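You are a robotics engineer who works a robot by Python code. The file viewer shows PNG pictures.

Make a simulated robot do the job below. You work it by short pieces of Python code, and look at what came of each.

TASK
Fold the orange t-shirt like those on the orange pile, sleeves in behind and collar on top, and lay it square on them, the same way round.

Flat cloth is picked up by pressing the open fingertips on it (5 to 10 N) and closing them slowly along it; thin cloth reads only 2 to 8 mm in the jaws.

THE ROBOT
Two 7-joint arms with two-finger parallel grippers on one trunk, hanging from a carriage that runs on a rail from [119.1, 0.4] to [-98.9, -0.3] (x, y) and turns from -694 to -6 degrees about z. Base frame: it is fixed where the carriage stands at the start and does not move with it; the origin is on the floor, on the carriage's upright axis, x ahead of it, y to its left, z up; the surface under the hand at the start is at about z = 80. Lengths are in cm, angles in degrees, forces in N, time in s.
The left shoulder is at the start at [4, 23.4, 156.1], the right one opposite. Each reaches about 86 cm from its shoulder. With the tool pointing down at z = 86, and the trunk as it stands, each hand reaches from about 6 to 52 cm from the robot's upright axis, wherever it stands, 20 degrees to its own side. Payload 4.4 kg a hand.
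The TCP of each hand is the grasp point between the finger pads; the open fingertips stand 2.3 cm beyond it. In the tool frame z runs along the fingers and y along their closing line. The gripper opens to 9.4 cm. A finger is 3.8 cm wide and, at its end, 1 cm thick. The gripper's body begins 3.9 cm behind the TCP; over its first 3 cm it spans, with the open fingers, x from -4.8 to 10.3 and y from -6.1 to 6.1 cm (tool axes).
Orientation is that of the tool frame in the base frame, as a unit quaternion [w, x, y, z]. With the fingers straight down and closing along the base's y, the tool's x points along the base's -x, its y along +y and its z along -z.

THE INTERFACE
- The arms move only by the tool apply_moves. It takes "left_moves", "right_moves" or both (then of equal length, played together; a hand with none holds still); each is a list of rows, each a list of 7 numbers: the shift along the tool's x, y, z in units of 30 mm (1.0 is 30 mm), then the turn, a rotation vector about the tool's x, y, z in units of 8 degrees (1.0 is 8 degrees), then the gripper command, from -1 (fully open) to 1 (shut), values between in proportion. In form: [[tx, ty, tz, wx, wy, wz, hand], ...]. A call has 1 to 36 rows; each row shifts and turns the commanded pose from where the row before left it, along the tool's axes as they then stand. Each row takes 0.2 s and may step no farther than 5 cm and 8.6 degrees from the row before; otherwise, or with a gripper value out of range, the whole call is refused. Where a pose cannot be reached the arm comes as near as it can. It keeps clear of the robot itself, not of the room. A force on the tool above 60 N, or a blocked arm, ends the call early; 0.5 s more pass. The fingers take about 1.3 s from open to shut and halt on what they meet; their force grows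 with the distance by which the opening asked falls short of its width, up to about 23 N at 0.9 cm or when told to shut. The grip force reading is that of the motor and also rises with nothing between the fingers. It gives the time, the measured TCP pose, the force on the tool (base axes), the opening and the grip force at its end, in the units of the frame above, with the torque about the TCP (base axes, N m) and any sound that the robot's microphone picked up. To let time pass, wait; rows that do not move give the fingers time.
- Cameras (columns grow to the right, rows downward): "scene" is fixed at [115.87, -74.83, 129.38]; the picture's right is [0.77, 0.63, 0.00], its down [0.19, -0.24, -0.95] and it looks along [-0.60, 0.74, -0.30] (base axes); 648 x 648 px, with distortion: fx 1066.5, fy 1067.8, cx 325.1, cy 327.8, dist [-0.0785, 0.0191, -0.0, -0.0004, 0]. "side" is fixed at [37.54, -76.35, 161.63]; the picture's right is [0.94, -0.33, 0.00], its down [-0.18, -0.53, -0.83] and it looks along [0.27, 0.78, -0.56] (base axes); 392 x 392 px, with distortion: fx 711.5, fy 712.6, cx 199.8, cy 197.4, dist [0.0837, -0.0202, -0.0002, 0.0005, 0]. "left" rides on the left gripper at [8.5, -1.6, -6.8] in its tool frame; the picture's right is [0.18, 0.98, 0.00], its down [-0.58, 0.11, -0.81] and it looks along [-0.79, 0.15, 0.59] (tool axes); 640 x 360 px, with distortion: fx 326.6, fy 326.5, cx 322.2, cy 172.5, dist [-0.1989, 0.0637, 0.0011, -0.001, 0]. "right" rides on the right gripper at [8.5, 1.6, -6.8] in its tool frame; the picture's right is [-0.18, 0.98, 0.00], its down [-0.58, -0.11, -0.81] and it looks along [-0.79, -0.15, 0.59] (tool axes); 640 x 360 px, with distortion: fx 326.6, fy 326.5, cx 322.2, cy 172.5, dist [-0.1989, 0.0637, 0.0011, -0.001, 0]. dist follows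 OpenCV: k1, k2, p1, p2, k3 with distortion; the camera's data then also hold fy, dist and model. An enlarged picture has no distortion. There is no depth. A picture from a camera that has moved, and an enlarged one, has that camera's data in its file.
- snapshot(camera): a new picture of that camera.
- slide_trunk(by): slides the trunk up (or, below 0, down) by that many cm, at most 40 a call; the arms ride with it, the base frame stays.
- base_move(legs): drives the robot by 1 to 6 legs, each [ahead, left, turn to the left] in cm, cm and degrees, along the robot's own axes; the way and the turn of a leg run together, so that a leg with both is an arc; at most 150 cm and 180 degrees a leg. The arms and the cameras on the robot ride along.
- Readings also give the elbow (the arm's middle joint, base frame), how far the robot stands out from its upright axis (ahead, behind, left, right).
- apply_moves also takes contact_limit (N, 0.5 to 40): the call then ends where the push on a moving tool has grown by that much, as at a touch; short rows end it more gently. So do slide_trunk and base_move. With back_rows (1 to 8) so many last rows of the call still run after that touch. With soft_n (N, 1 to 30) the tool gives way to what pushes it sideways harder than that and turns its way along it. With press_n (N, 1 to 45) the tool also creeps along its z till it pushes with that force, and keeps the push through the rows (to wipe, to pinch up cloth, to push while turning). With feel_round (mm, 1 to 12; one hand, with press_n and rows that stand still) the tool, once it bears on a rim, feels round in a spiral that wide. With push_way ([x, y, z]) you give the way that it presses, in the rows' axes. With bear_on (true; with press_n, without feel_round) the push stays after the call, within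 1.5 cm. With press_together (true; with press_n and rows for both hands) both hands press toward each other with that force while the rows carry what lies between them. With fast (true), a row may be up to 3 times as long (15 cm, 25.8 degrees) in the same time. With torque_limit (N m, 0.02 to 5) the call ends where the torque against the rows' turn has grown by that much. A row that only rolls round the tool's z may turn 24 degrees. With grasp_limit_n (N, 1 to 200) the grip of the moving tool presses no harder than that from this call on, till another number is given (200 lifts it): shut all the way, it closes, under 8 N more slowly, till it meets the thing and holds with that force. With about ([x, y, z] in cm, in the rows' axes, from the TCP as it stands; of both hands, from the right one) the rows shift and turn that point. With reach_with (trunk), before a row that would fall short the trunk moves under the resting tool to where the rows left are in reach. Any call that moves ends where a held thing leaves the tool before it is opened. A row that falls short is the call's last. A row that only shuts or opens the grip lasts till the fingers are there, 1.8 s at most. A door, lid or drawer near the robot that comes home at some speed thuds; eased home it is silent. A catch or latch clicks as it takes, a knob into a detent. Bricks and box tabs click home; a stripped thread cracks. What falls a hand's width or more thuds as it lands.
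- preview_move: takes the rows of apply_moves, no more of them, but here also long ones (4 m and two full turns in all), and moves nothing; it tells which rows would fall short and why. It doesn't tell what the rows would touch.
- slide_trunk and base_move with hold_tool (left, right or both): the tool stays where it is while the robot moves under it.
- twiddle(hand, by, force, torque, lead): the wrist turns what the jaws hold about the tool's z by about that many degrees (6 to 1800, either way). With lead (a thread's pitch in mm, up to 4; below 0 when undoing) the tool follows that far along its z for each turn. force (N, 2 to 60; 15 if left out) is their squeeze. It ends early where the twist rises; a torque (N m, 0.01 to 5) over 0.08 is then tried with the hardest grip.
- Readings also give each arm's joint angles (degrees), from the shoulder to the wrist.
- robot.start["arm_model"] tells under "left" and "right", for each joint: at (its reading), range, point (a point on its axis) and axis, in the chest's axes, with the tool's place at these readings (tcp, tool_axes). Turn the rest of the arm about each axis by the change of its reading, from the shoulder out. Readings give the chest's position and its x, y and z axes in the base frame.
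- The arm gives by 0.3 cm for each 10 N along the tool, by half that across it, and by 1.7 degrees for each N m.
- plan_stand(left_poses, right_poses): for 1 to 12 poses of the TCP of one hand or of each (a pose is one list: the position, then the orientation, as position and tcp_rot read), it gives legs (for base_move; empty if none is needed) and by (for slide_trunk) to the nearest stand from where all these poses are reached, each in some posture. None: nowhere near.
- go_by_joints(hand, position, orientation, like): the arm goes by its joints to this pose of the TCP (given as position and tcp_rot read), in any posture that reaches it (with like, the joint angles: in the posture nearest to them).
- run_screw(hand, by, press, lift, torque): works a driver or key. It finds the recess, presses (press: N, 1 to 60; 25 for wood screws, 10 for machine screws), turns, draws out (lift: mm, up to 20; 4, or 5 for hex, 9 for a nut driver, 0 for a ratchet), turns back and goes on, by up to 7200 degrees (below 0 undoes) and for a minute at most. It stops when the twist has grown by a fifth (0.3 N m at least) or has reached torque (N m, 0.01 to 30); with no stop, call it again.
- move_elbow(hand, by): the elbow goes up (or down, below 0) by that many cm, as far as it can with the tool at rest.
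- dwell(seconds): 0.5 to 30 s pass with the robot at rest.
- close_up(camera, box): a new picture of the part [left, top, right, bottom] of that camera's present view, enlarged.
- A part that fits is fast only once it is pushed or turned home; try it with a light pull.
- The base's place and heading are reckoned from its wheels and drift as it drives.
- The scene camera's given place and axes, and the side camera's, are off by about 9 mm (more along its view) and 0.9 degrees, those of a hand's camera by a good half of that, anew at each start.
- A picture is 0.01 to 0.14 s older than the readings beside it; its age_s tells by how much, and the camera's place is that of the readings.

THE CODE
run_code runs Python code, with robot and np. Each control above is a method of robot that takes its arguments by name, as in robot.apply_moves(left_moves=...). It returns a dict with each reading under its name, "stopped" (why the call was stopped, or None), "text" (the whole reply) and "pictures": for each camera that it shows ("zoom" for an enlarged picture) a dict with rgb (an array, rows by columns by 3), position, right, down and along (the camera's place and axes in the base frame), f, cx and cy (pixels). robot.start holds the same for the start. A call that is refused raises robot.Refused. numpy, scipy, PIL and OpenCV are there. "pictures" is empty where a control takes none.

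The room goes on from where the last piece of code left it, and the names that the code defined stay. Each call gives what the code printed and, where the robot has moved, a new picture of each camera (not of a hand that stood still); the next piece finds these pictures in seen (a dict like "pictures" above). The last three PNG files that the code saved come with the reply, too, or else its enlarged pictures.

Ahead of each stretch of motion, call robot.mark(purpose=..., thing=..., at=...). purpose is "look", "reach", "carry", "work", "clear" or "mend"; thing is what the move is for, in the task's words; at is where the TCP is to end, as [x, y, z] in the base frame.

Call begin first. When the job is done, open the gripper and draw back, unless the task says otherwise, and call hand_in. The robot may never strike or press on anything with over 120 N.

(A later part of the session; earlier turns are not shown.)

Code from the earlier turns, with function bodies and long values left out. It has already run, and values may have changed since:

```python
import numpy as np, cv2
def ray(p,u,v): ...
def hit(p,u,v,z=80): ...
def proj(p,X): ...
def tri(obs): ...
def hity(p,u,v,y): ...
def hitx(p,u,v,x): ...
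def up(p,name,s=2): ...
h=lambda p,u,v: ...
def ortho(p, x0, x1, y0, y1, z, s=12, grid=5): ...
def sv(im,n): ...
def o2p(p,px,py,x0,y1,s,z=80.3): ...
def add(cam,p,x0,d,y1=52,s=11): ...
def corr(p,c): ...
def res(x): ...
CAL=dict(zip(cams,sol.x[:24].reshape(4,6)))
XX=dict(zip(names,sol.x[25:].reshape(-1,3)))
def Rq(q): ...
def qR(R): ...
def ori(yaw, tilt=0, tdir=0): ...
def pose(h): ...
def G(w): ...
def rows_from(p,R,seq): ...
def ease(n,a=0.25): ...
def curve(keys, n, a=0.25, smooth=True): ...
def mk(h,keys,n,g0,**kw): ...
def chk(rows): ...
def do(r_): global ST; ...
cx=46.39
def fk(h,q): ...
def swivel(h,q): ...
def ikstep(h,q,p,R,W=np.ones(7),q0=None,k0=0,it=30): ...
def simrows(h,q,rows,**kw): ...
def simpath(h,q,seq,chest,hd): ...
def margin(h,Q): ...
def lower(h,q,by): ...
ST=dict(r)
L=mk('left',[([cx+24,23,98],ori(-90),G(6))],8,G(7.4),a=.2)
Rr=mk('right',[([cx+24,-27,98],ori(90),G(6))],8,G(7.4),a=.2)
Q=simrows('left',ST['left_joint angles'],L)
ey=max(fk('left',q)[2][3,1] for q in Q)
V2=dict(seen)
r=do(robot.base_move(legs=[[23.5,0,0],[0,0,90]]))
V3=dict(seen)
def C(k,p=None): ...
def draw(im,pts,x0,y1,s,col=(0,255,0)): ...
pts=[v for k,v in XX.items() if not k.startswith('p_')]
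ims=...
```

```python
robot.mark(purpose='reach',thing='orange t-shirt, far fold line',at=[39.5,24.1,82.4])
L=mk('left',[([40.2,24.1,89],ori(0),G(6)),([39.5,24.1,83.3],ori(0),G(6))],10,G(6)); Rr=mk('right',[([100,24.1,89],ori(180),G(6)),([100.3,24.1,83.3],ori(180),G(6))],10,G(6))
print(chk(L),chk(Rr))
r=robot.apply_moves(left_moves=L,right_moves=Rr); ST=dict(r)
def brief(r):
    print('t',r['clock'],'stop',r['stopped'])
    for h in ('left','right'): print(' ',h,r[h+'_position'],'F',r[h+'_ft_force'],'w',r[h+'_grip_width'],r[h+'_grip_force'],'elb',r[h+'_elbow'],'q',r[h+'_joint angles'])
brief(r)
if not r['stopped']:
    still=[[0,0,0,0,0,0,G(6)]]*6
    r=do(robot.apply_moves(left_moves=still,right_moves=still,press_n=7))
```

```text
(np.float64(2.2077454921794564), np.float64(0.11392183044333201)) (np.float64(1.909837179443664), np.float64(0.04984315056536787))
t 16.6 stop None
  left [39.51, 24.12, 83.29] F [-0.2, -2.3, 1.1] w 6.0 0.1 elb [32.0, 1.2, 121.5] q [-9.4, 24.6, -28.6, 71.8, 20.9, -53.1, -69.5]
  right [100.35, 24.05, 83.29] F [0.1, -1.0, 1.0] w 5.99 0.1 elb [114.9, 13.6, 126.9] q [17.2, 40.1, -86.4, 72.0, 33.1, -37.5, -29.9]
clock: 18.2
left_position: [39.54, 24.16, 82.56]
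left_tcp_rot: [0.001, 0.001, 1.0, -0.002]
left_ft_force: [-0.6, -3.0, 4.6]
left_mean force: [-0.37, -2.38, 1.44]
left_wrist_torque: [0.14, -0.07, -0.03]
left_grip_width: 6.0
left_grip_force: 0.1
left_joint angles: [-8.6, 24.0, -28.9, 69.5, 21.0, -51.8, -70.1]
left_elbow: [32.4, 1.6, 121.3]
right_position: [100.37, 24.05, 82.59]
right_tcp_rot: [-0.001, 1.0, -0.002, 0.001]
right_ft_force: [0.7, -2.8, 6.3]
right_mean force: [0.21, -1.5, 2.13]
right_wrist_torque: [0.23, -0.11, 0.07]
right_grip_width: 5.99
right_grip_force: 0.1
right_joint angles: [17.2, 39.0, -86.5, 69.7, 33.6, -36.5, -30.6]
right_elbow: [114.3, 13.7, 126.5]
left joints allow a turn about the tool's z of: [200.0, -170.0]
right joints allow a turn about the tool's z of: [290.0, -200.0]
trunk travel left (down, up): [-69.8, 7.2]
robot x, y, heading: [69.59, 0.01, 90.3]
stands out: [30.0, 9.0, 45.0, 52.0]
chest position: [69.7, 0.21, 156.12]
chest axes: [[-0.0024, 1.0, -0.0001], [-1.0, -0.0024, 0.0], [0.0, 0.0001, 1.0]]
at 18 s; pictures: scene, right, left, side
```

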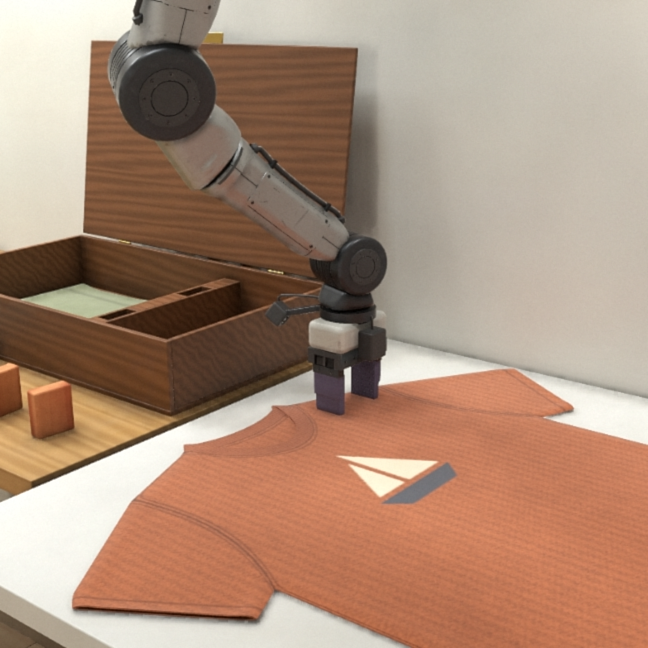

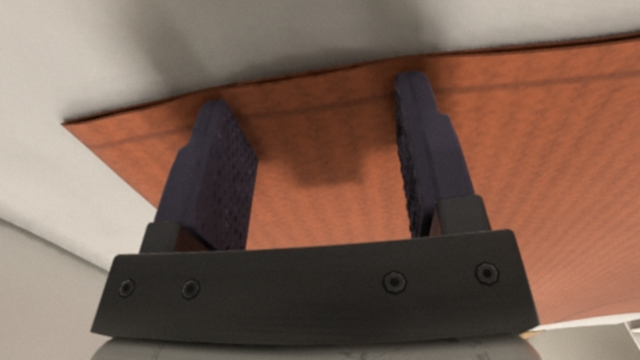

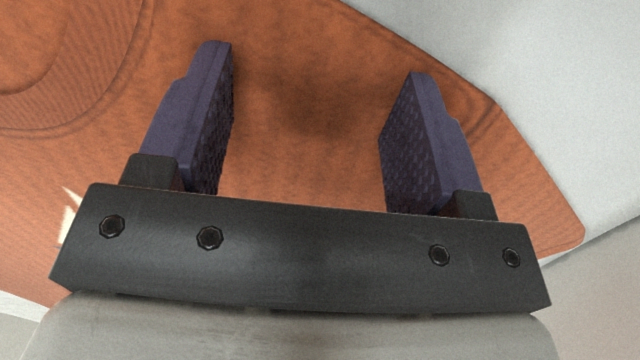

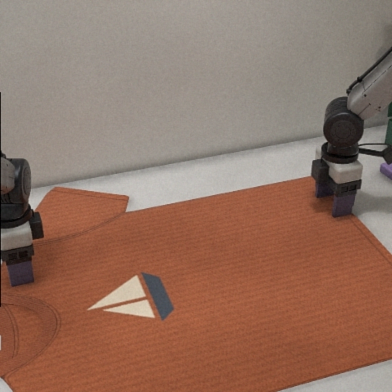

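```python
def pinch(w0,n=10,pre=3,N=7.5):
    rows=[[0,0,0,0,0,0,G(w0)]]*pre+[[0,0,0,0,0,0,G(w)] for w in np.linspace(w0,0,n+1)[1:]]+[[0,0,0,0,0,0,1]]*2
    return robot.apply_moves(left_moves=rows,right_moves=rows,press_n=N)
robot.mark(purpose='work',thing='orange t-shirt, pinch far fold line',at=[39.5,24.1,82.5])
r=pinch(6); ST=dict(r); brief(r)
```

```text
t 28.2 stop None
  left [39.56, 24.22, 82.54] F [-0.7, -2.4, 7.7] w 0.82 3.7 elb [32.4, 1.6, 121.3] q [-8.6, 24.0, -28.9, 69.5, 21.0, -51.7, -69.7]
  right [100.31, 24.18, 82.59] F [0.3, -3.2, 7.4] w 0.83 5.2 elb [114.2, 13.7, 126.5] q [17.2, 39.0, -86.5, 69.8, 33.4, -36.6, -30.6]
at 28 s; pictures: scene, right, left, side
```

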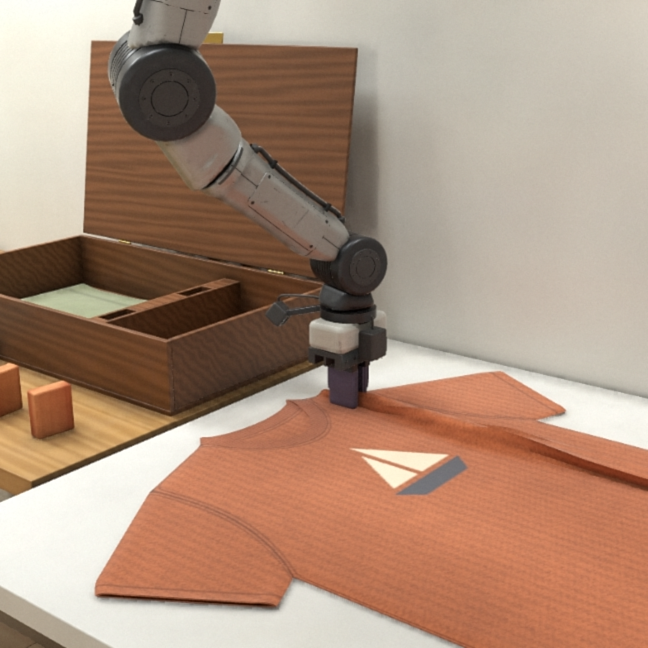

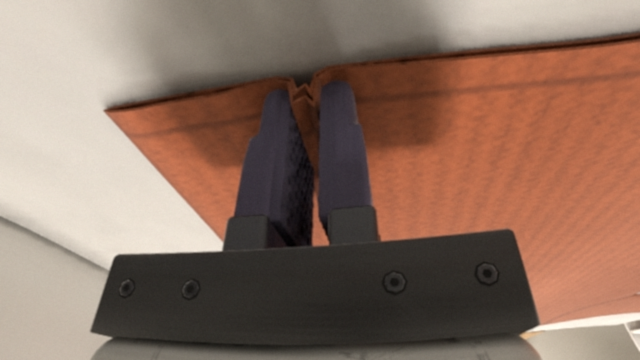

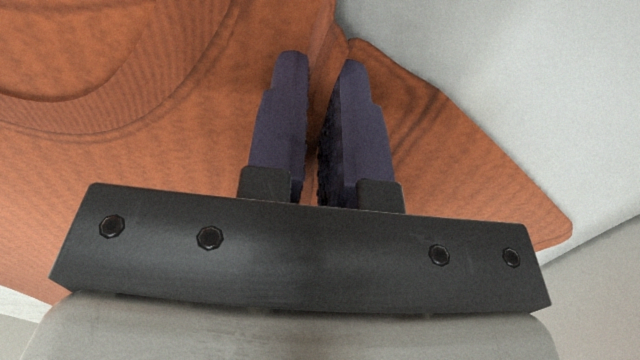

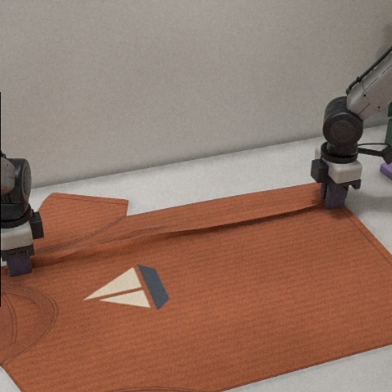

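```python
z=robot.close_up(camera='right',box=[250,55,370,135]); print(z['text'])
z2=robot.close_up(camera='left',box=[250,10,400,130])
pts=[v for k,v in XX.items() if not k.startswith('p_')]
ims=[draw(ortho(C(k),25,110,-33,52,80.2,s=8),pts,25,52,8) for k in ('scene','side')]
sv(np.hstack(ims),'a.png'); sv(z['pictures']['zoom']['rgb'],'b.png'); sv(z2['pictures']['zoom']['rgb'],'c.png')
```

```text
4.24 times; it has an f, cx and cy of its own
at 28 s; pictures: a.png, b.png, c.png
```

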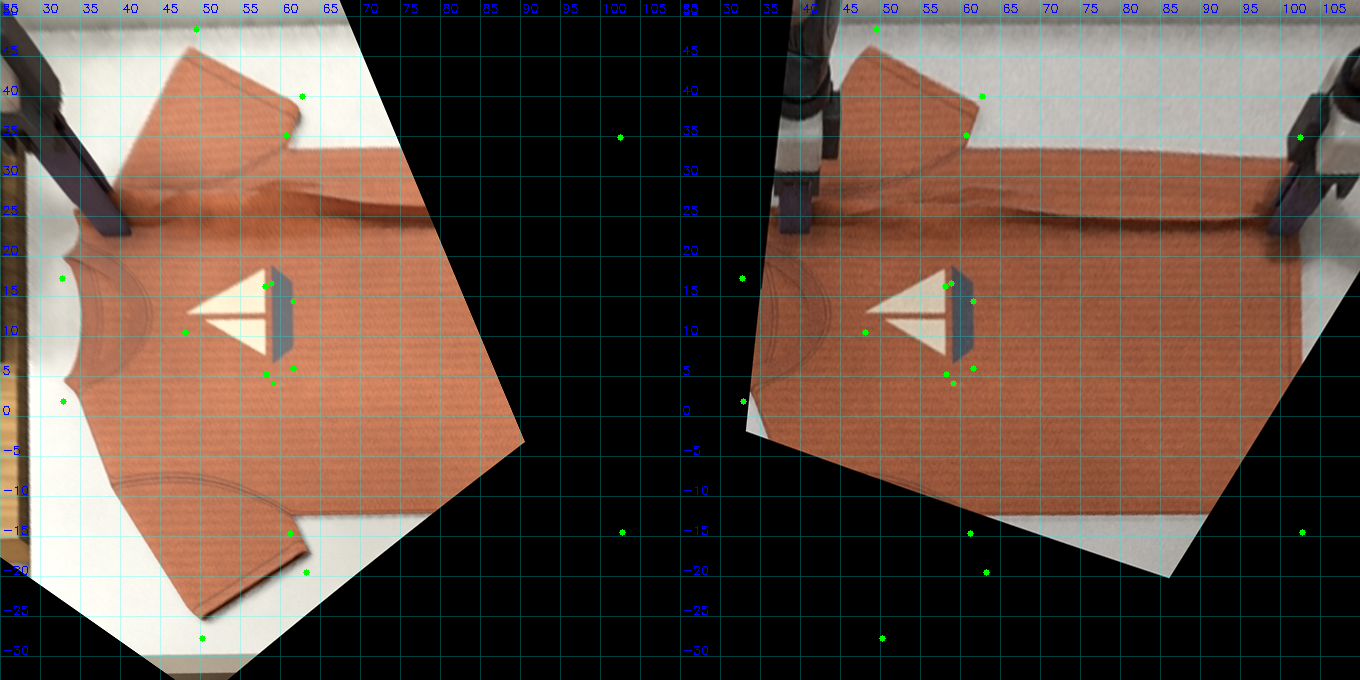

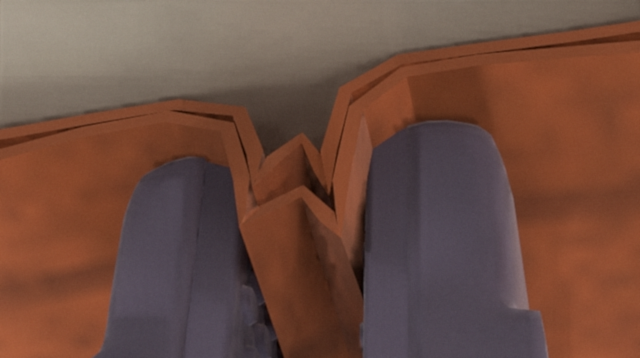

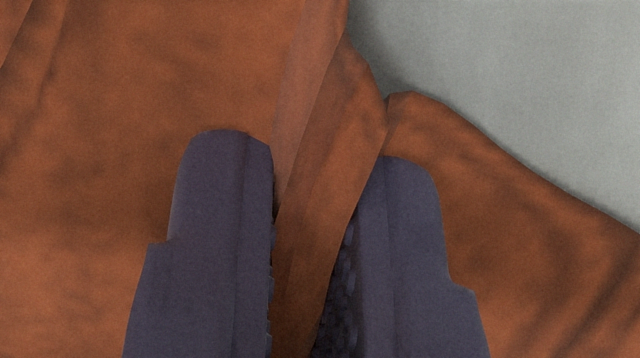

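```python
robot.mark(purpose='work',thing='orange t-shirt, fold far side and sleeve behind',at=[39.5,-0.5,107.8])
kl=[([39.5,23.3,84.5],ori(0),1),([39.5,-0.5,107.8],ori(0),1)]; kr=[([100.35,23.3,84.5],ori(180),1),([100.35,-0.5,107.8],ori(180),1)]
L=mk('left',kl,20,1,smooth=False); Rr=mk('right',kr,20,1,smooth=False)
print(chk(L),robot.preview_move(left_moves=L,right_moves=Rr)['text'])
r=robot.apply_moves(left_moves=L,right_moves=Rr); ST=dict(r); brief(r)
```

```text
(np.float64(2.1629643968487904), np.float64(0.12613301603477373)) every row is in reach
t 32.6 stop None
  left [39.5, -0.68, 107.5] F [0.4, -1.0, -1.6] w 0.5 23.3 elb [20.8, -19.9, 142.4] q [-66.5, 44.1, -14.7, 133.9, 1.9, -60.6, -45.4]
  right [100.47, -0.5, 107.69] F [-0.5, -1.1, -0.8] w 0.82 5.2 elb [127.8, 1.6, 141.9] q [-11.8, 72.0, -86.2, 133.9, -9.2, -61.8, 3.3]
at 33 s; pictures: scene, right, left, side
```

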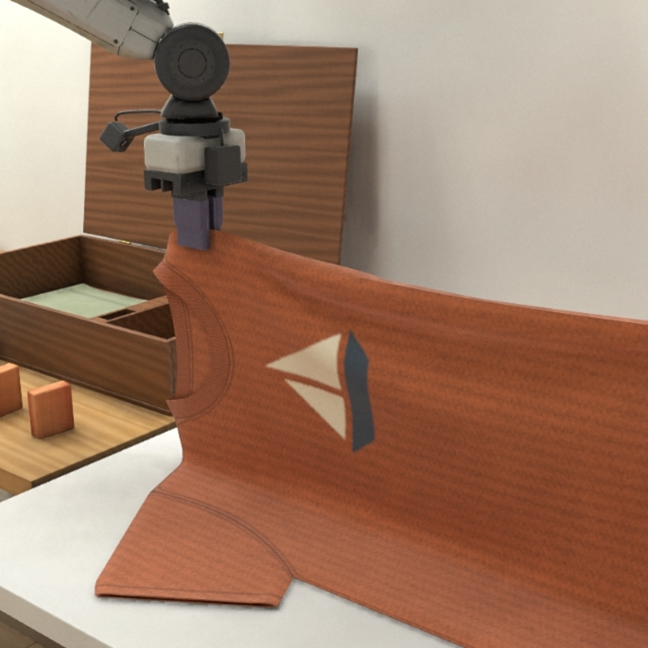

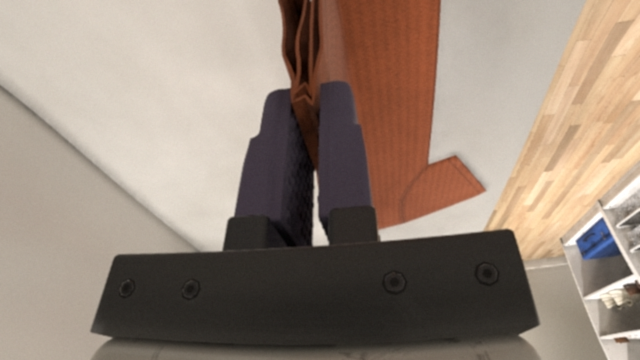

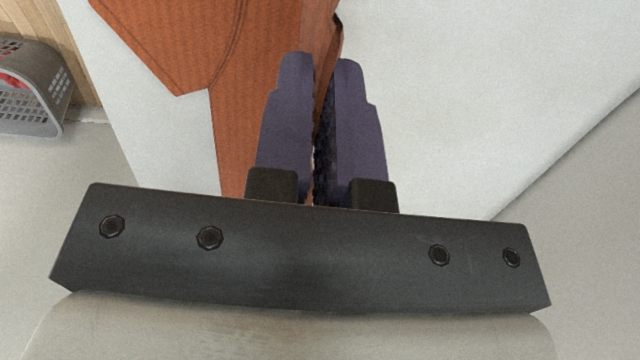

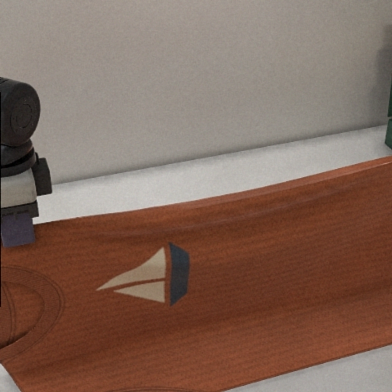

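```python
cS=C('scene'); cD=C('side'); cL=C('left')
for u,v in [(175,232),(225,230),(300,256),(400,283),(500,303),(640,320)]: print(hity(cS,u,v,-0.5))
for u,v in [(50,224),(150,214),(250,196),(350,168),(390,157)]: print(hity(cD,u,v,-0.5))
print(proj(cL,[[50,0,80],[50,0,83],[50,3,80],[63,0,91],[63,0,80],[39,0,100]]))
z=robot.close_up(camera='left',box=[260,0,400,80]); up(z['pictures']['zoom'],'a.png',1)
z=robot.close_up(camera='right',box=[230,0,380,110]); up(z['pictures']['zoom'],'b.png',1)
```

```text
[ 35.49  -0.5  105.7 ]
[ 42.74  -0.5  106.89]
[ 52.5   -0.5  105.72]
[ 64.01  -0.5  105.03]
[ 74.08  -0.5  105.04]
[ 86.22  -0.5  105.92]
[ 43.52  -0.5  106.49]
[ 56.78  -0.5  104.91]
[ 71.41  -0.5  104.56]
[ 87.03  -0.5  105.97]
[ 93.52  -0.5  106.52]
[[309.13  26.61]
 [308.48  40.25]
 [334.88  30.83]
 [290.7  170.88]
 [295.03 108.79]
 [334.89  28.54]]
at 34 s; pictures: a.png, b.png
```

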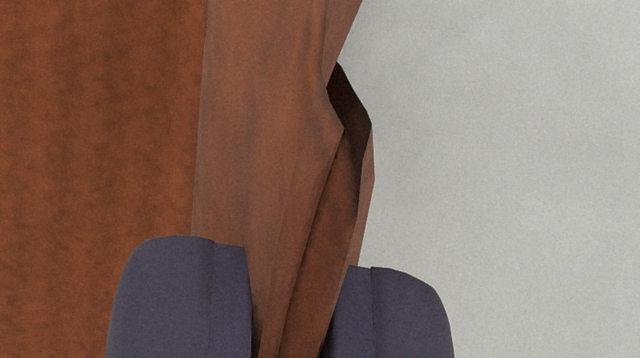

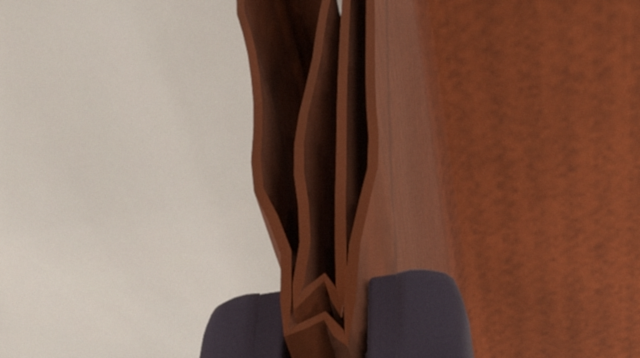

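```python
for n,(u,v) in dict(tip=(266,367),h1=(351,332),h4=(354,451),sb=(340,333),ss=(346,439),nL=(153,272),nR=(166,402)).items(): print(n,XX[n],hitx(cS,u,v,XX[n][0]),hity(cS,u,v,-0.7))
for n,(u,v),(a,b) in [('tip',(266,367),(95,290)),('h1',(351,332),(170,242)),('h4',(354,451),(171,306))]: print(n,tri([(cS,u,v),(cD,a,b)]))
z=robot.close_up(camera='scene',box=[130,380,260,510]); up(z['pictures']['zoom'],'a.png',1)
```

```text
tip [48.22 10.38 80.18] [48.22 -0.84 93.75] [48.1  -0.7  93.69]
h1 [59.   16.55 80.24] [59.   -1.   99.62] [58.77 -0.7  99.5 ]
h4 [59.21  4.05 80.19] [59.21 -0.67 87.64] [59.24 -0.7  87.66]
sb [58.14 16.21 80.22] [58.14 -1.55 99.49] [57.48 -0.7  99.15]
ss [58.26  5.14 80.17] [58.26 -0.7  88.64] [58.26 -0.7  88.64]
nL [32.76 17.21 80.18] [ 32.76  -1.37 101.14] [ 32.    -0.7  100.88]
nR [32.94  1.86 80.18] [32.94 -0.59 86.14] [33.06 -0.7  86.2 ]
tip (array([48.26, -0.77, 93.84]), [np.float64(0.12), np.float64(0.12)])
h1 (array([59.25, -1.22, 99.84]), [np.float64(0.13), np.float64(0.13)])
h4 (array([59.27, -0.81, 87.65]), [np.float64(0.06), np.float64(0.06)])
at 34 s; pictures: a.png
```

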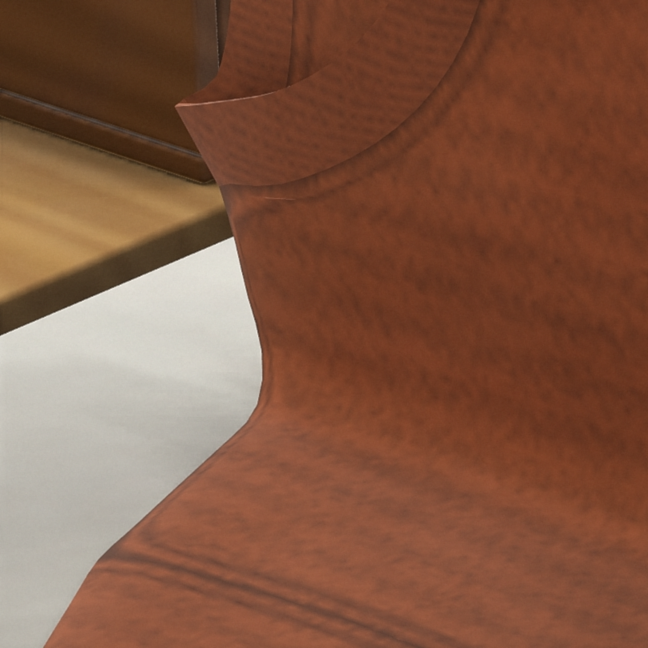

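```python
robot.mark(purpose='work',thing='orange t-shirt, fold far side and sleeve behind',at=[39.5,25.8,83.6])
def kk(x,yw): return [([x,6,100.9],ori(yw,5,90),1),([x,21.8,85.3],ori(yw,30,90),1),([x,25.8,83.6],ori(yw,35,90),1)]
L=mk('left',kk(39.5,0),26,1); Rr=mk('right',kk(100.4,180),26,1)
print(chk(L),robot.preview_move(left_moves=L,right_moves=Rr)['text'])
r=robot.apply_moves(left_moves=L,right_moves=Rr); ST=dict(r); brief(r)
```

```text
(np.float64(1.7343663642126232), np.float64(1.8964287309693713)) every row is in reach
t 39.3 stop None
  left [39.46, 25.74, 83.57] F [0.6, -2.6, 1.1] w 0.47 22.2 elb [36.3, 13.29, 121.0] q [10.5, 18.0, -34.1, 44.5, 36.0, -81.5, -81.2]
  right [100.35, 25.77, 83.49] F [-0.4, -3.0, 1.3] w 0.79 4.5 elb [107.1, 19.1, 124.5] q [24.4, 26.6, -81.6, 44.4, 74.0, -66.8, -70.8]
at 40 s; pictures: scene, right, left, side
```

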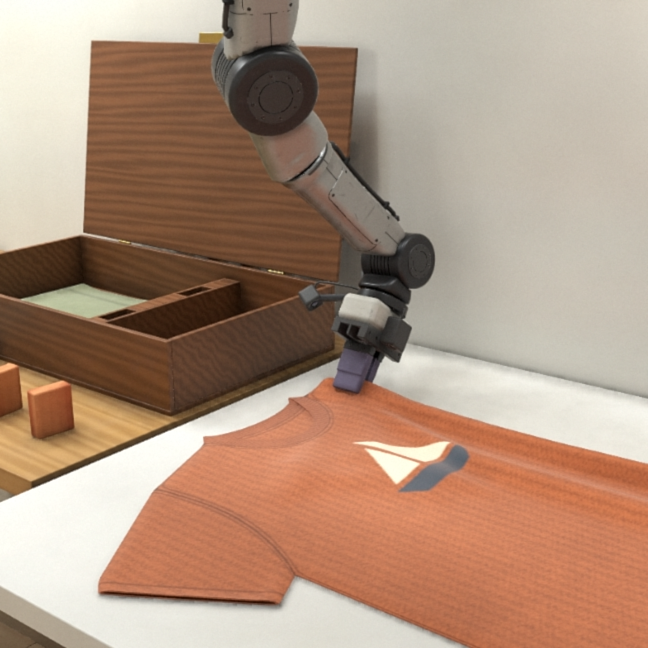

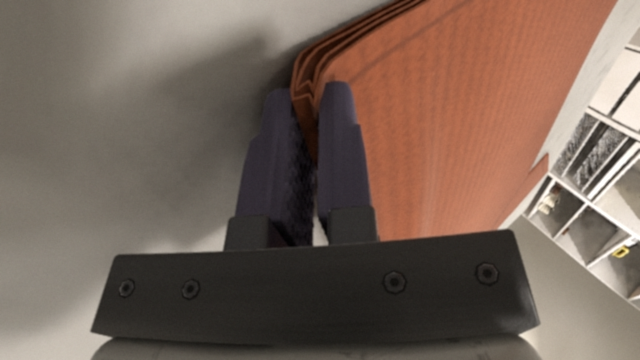

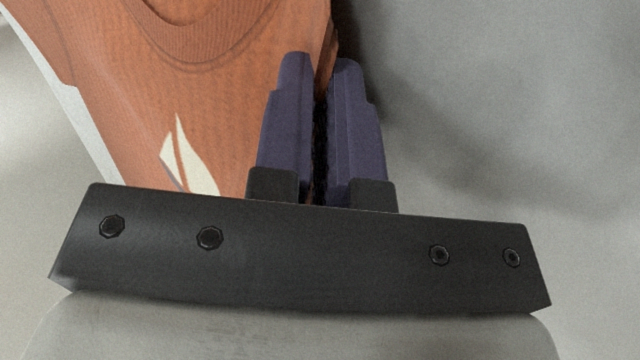

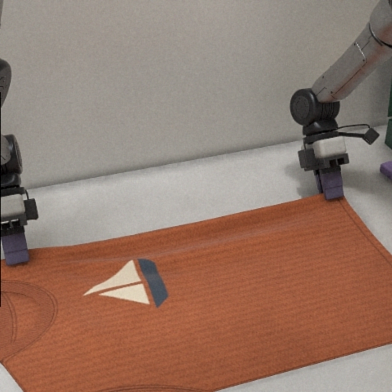

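```python
z1=robot.close_up(camera='scene',box=[280,330,648,560])['pictures']['zoom']
z2=robot.close_up(camera='side',box=[0,170,392,392])['pictures']['zoom']
z3=robot.close_up(camera='left',box=[20,0,340,200])['pictures']['zoom']
up(z1,'a.png',2);up(z2,'b.png',3);up(z3,'c.png',2)
```

```text
at 41 s; pictures: a.png, b.png, c.png
```

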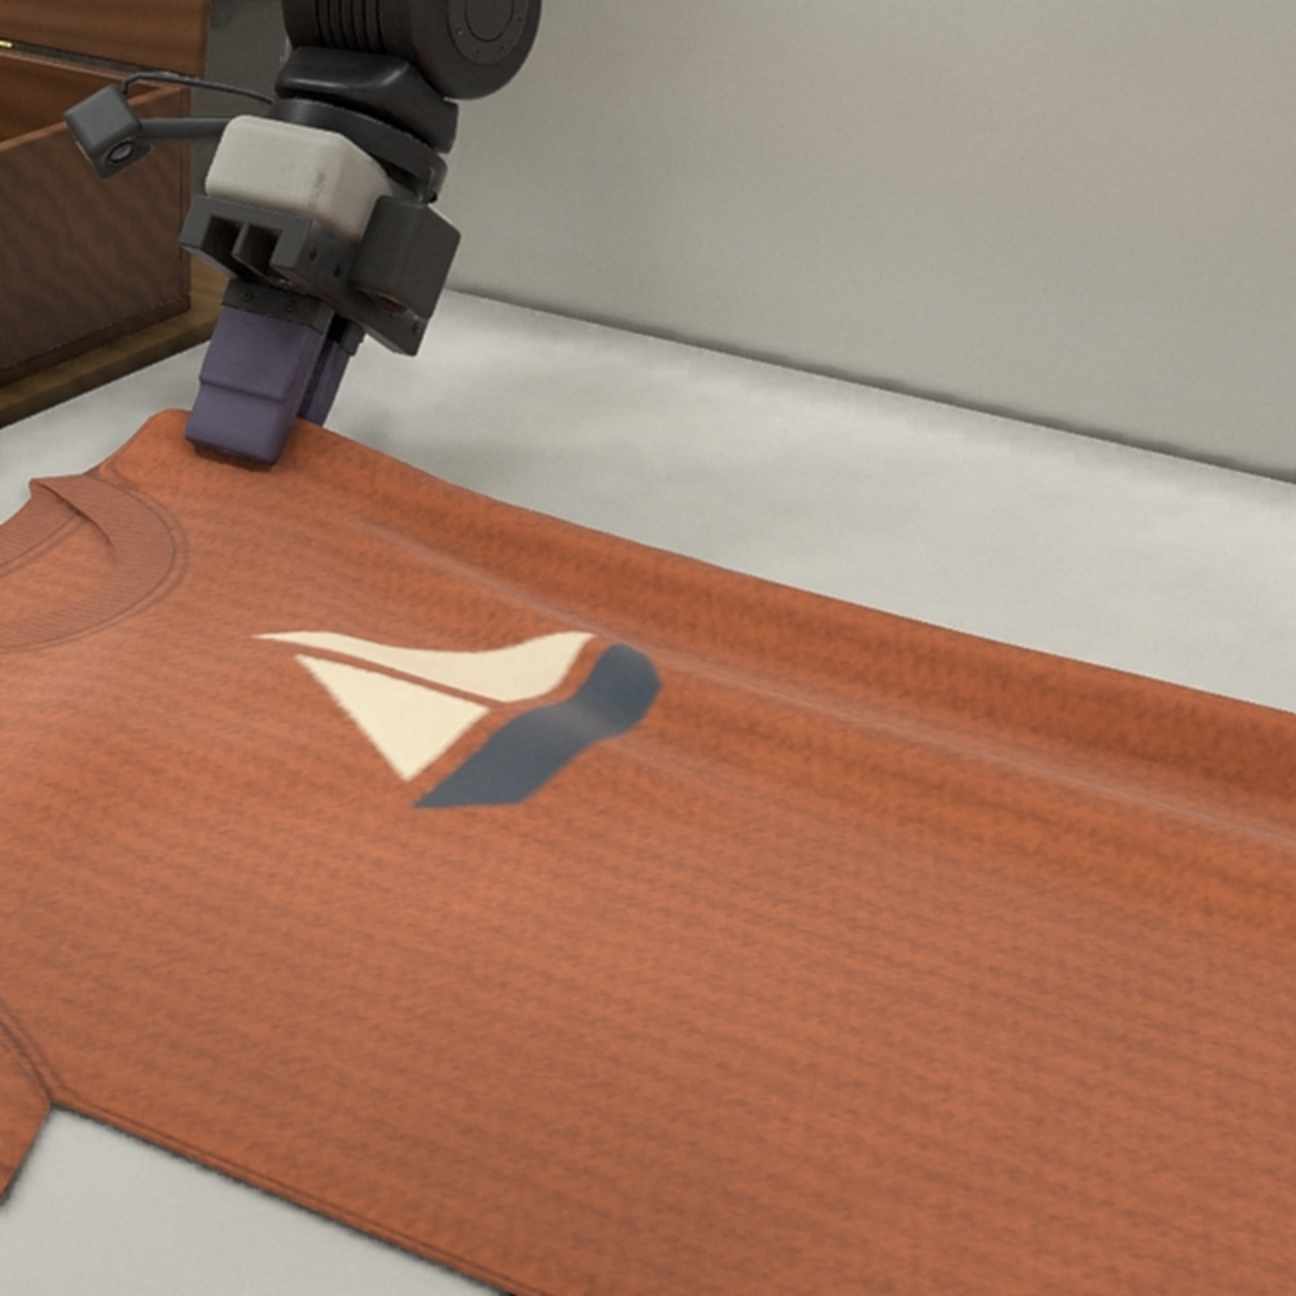

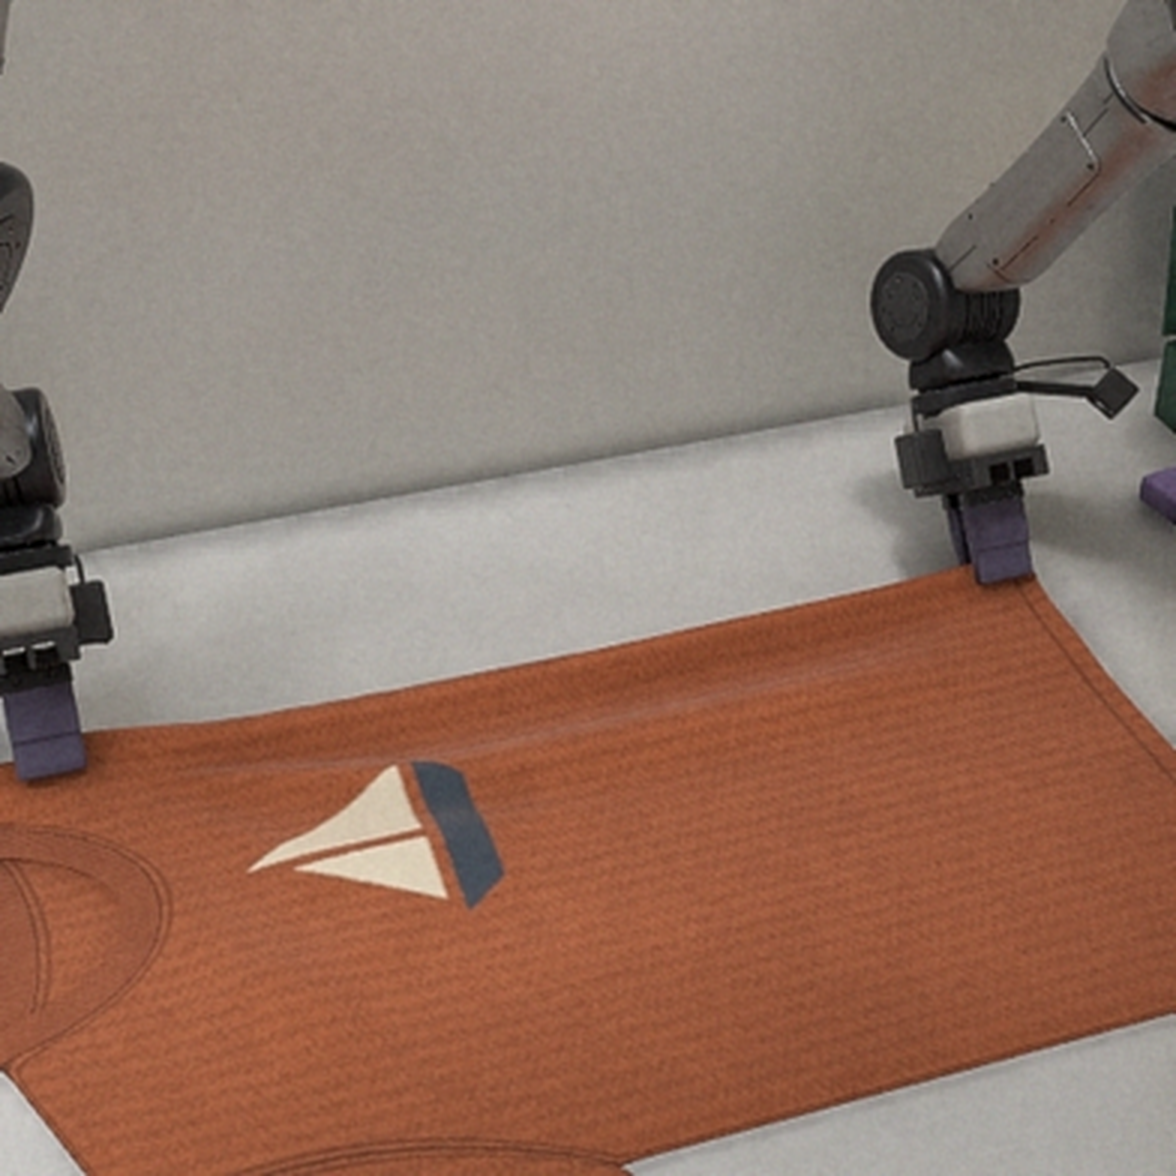

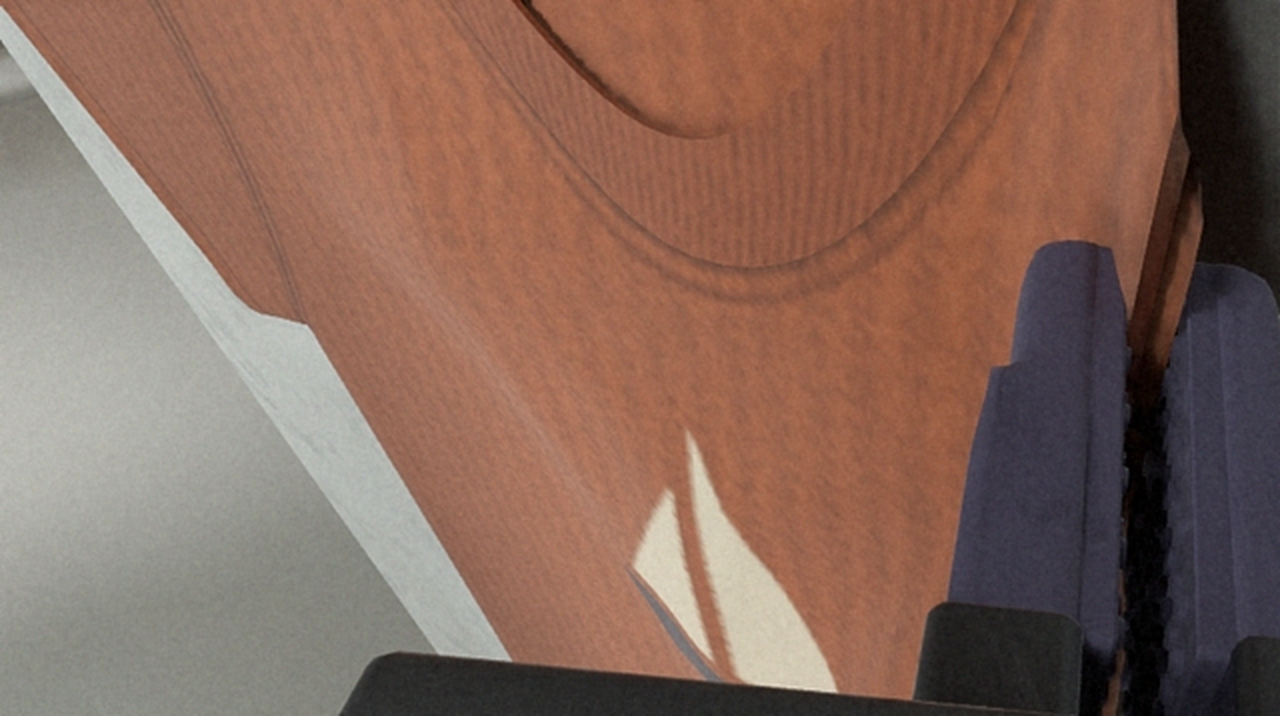

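```python
c1=C('scene',z1); c2=C('side',z2)
for n,a,b in [('tip',(252,636),(247,872)),('tip2',(295,655),(294,869)),('sb',(596,634),(398,764)),('sbm',(545,697),(420,826)),('ssm',(490,709),(426,836)),('ss',(406,781),(448,899)),('h1',(622,642),(412,762)),('h2',(661,682),(462,772)),('h3',(522,802),(504,876)),('h4',(412,807),(469,909))]:
    print(n,tri([(c1,a[0]/2,a[1]/2),(c2,b[0]/3,b[1]/3)]),XX.get(n))
ims=[ortho(C(k),25,110,-33,52,81,s=8) for k in ('scene','side')]
sv(np.hstack(ims),'a.png')
```

```text
tip (array([48.25, 13.45, 80.64]), [np.float64(0.0), np.float64(0.0)]) [48.22 10.38 80.18]
tip2 (array([50.7 , 12.49, 80.97]), [np.float64(0.01), np.float64(0.01)]) None
sb (array([58.22, 18.44, 81.74]), [np.float64(0.0), np.float64(0.0)]) [58.14 16.21 80.22]
sbm (array([58.49, 14.66, 80.61]), [np.float64(0.43), np.float64(0.43)]) None
ssm (array([58.21, 12.42, 81.28]), [np.float64(0.03), np.float64(0.03)]) None
ss (array([58.19,  7.97, 80.5 ]), [np.float64(0.06), np.float64(0.06)]) [58.26  5.14 80.17]
h1 (array([59.09, 18.56, 81.62]), [np.float64(0.05), np.float64(0.05)]) [59.   16.55 80.24]
h2 (array([61.6 , 16.81, 81.56]), [np.float64(0.05), np.float64(0.05)]) [61.66 14.34 80.22]
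h3 (array([61.67,  8.88, 80.46]), [np.float64(0.14), np.float64(0.14)]) [61.75  5.99 80.25]
h4 (array([59.1 ,  7.02, 80.3 ]), [np.float64(0.04), np.float64(0.04)]) [59.21  4.05 80.19]
at 41 s; pictures: a.png
```

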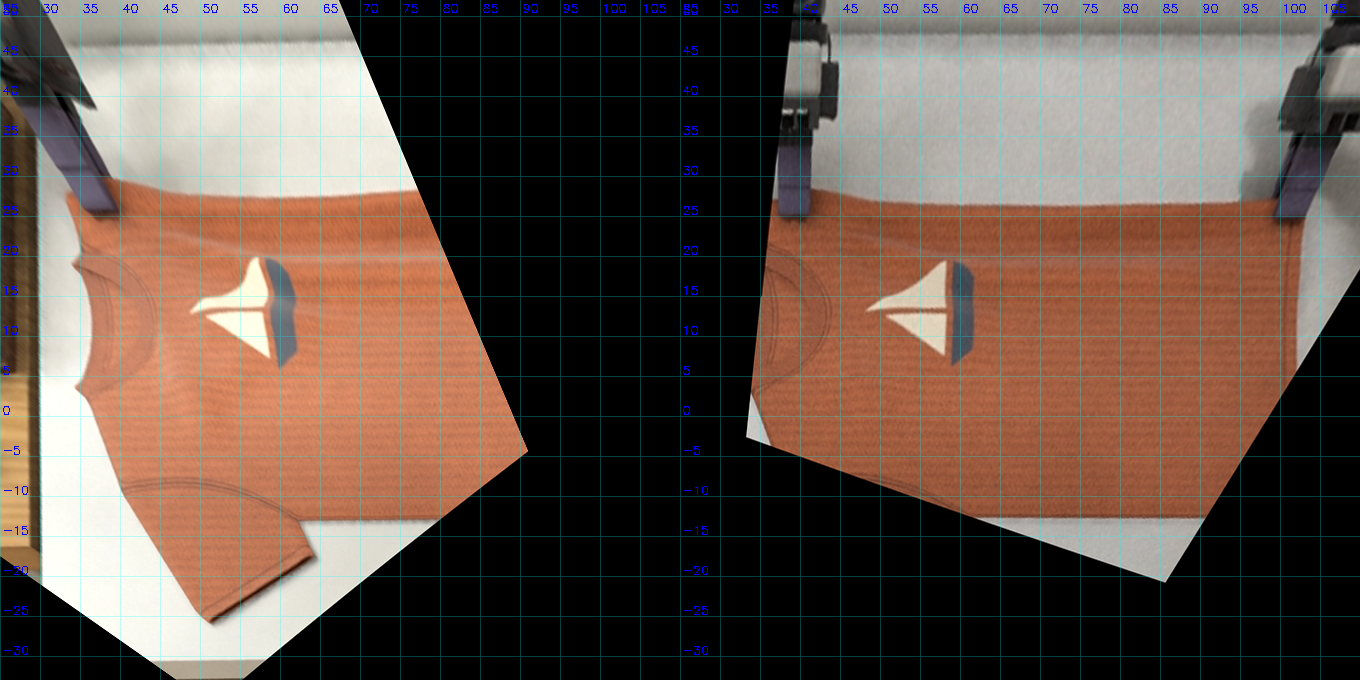

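```python
robot.mark(purpose='clear',thing='orange t-shirt, far fold',at=[39.5,29,88])
def seq_release(h,x,yw,sgn,end,n=16,w=3.0,wend=6):
    p,R=pose(h)
    s=[(p,R,G(w))]
    keys=[(p,R,G(w)),(p+[0,sgn*2.6,2.6],R,G(w)),(p+[0,sgn*2.8,6.5],ori(yw,27,90*sgn),G(w+1))]+end
    return rows_from(p,R,s+curve(keys,n,a=.2))
L=seq_release('left',39.5,0,1,[([39.5,15,92.5],ori(0,10,90),G(6)),([39.6,-0.9,89],ori(0),G(6))],n=20)
Rr=seq_release('right',100.3,180,1,[([100.3,15,92.5],ori(180,10,90),G(6)),([100.2,-0.9,89],ori(180),G(6))],n=20)
print(chk(L),robot.preview_move(left_moves=L,right_moves=Rr)['text'])
r=robot.apply_moves(left_moves=L,right_moves=Rr); ST=dict(r); brief(r)
```

```text
(np.float64(2.839929308560874), np.float64(4.366233535086784)) every row is in reach
t 46.4 stop None
  left [39.65, -0.93, 89.03] F [0.5, -1.4, 1.7] w 5.98 0.0 elb [27.7, -16.9, 131.1] q [-45.0, 31.8, -25.0, 96.0, 3.3, -43.0, -53.0]
  right [100.29, -0.89, 89.09] F [-0.1, -1.0, 0.6] w 5.94 0.0 elb [120.6, -0.3, 130.9] q [-11.3, 51.7, -82.1, 96.0, -7.0, -43.8, 0.3]
at 46 s; pictures: scene, right, left, side
```

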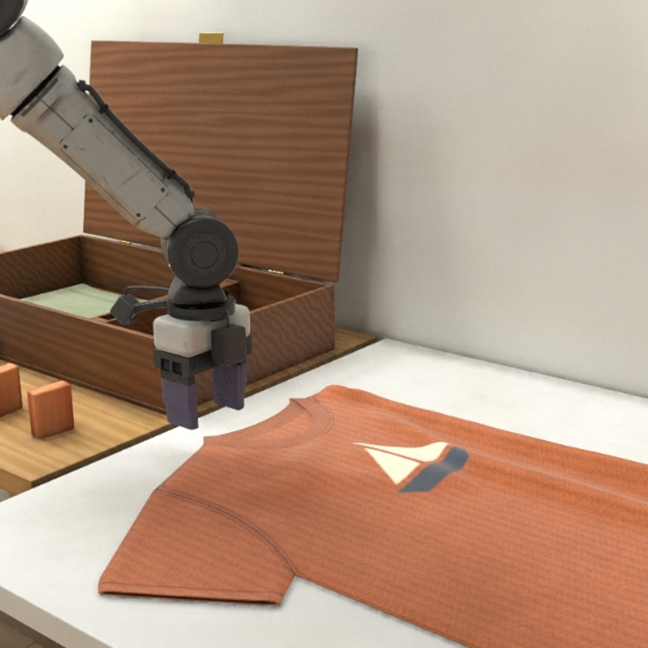

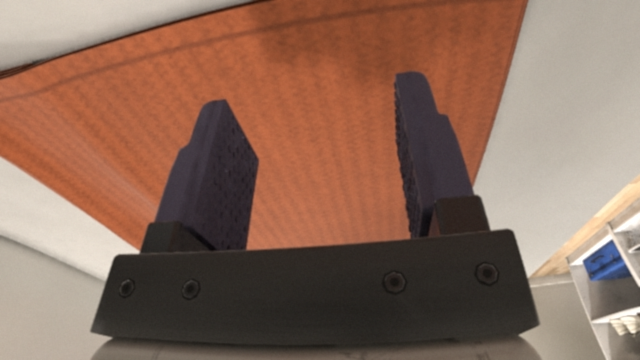

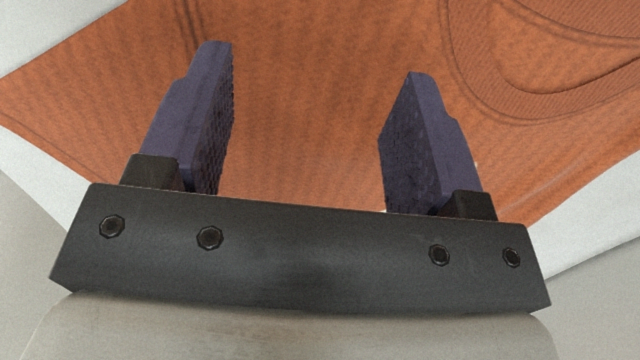

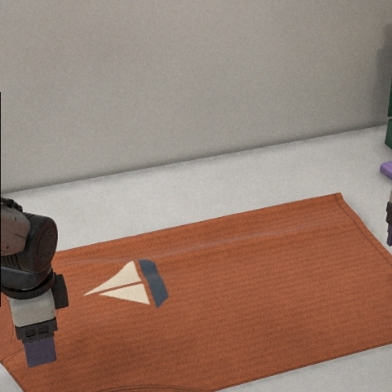

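```python
ims=[ortho(C(k),25,110,-33,40,zz,s=8) for k,zz in (('scene',80.8),('side',80.8),('left',80.3),('right',80.3))]
sv(np.vstack([np.hstack(ims[:2]),np.hstack(ims[2:])]),'a.png')
z=robot.close_up(camera='right',box=[0,0,200,200])['pictures']['zoom']; up(z,'b.png',1)
```

```text
at 46 s; pictures: a.png, b.png
```

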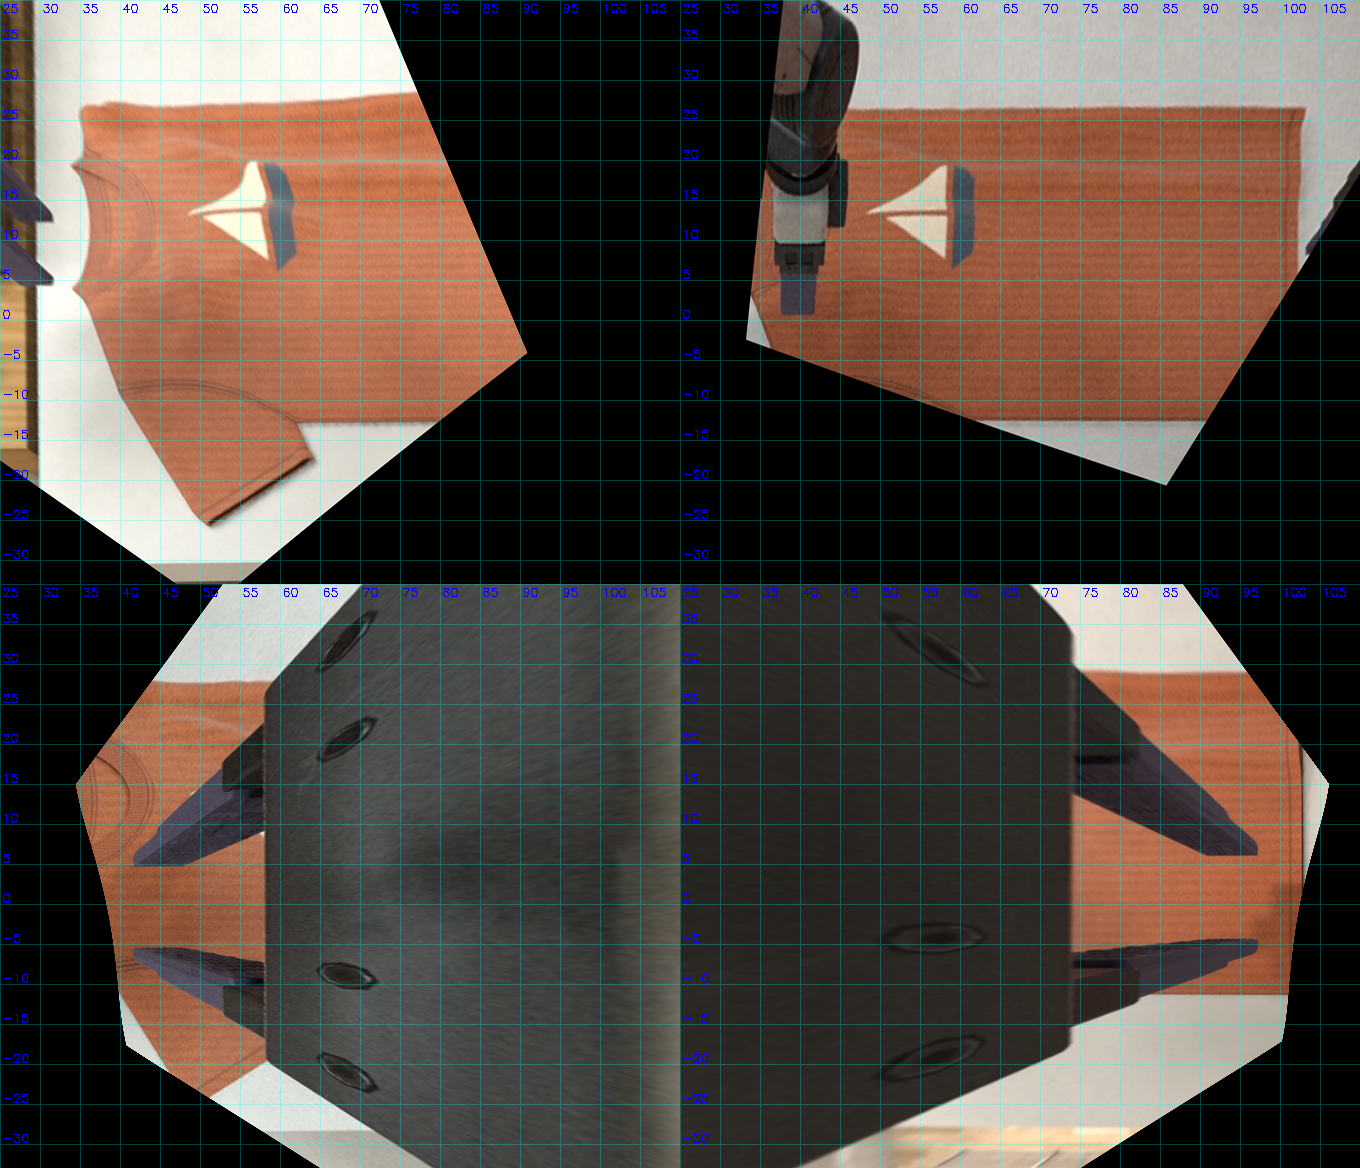

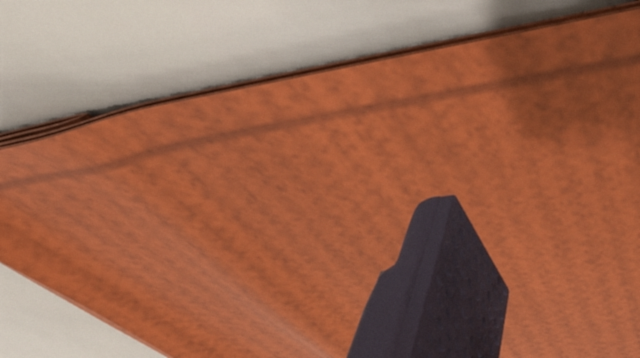

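```python
robot.mark(purpose='reach',thing='orange t-shirt, near fold line',at=[39.8,-1.5,82.5])
L=mk('left',[([39.8,-1.5,83.1],ori(0),G(6))],6,G(6)); Rr=mk('right',[([100.3,-1.5,83.1],ori(180),G(6))],6,G(6))
r=robot.apply_moves(left_moves=L,right_moves=Rr); ST=dict(r); brief(r)
still=[[0,0,0,0,0,0,G(6)]]*7
r=robot.apply_moves(left_moves=still,right_moves=still,press_n=7.5); ST=dict(r); brief(r)
if max(r['left_position'][2],r['right_position'][2])<82.8:
    robot.mark(purpose='work',thing='orange t-shirt, pinch near fold line',at=[39.8,-1.5,82.5])
    r=pinch(6,n=8,pre=1); ST=dict(r); brief(r)
```

```text
t 48.0 stop None
  left [39.75, -1.45, 83.11] F [-0.4, -1.7, 1.0] w 5.98 0.1 elb [30.4, -14.7, 127.7] q [-38.1, 27.4, -28.0, 80.7, 3.2, -35.0, -54.4]
  right [100.24, -1.47, 83.11] F [0.7, -2.2, 0.8] w 5.94 0.2 elb [116.9, -0.3, 127.4] q [-9.9, 44.0, -83.1, 80.5, -8.4, -36.0, 1.9]
t 49.6 stop None
  left [39.77, -1.43, 82.57] F [-1.4, -2.2, 4.7] w 5.98 0.1 elb [30.7, -14.4, 127.41] q [-37.4, 26.9, -28.2, 79.2, 3.2, -34.3, -54.6]
  right [100.27, -1.52, 82.57] F [0.4, -1.7, 7.6] w 5.93 0.1 elb [116.5, -0.4, 127.1] q [-9.9, 43.2, -83.0, 78.9, -8.6, -35.3, 2.0]
t 54.2 stop None
  left [39.82, -1.4, 82.57] F [0.0, -1.8, 6.7] w 0.64 17.0 elb [30.8, -14.4, 127.4] q [-37.4, 26.7, -28.1, 79.2, 2.6, -34.5, -54.3]
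  right [100.21, -1.54, 82.58] F [-1.2, -2.7, 8.2] w 0.4 22.9 elb [116.5, -0.4, 127.1] q [-10.1, 43.2, -82.8, 79.0, -8.9, -35.5, 2.2]
at 54 s; pictures: scene, right, left, side
```

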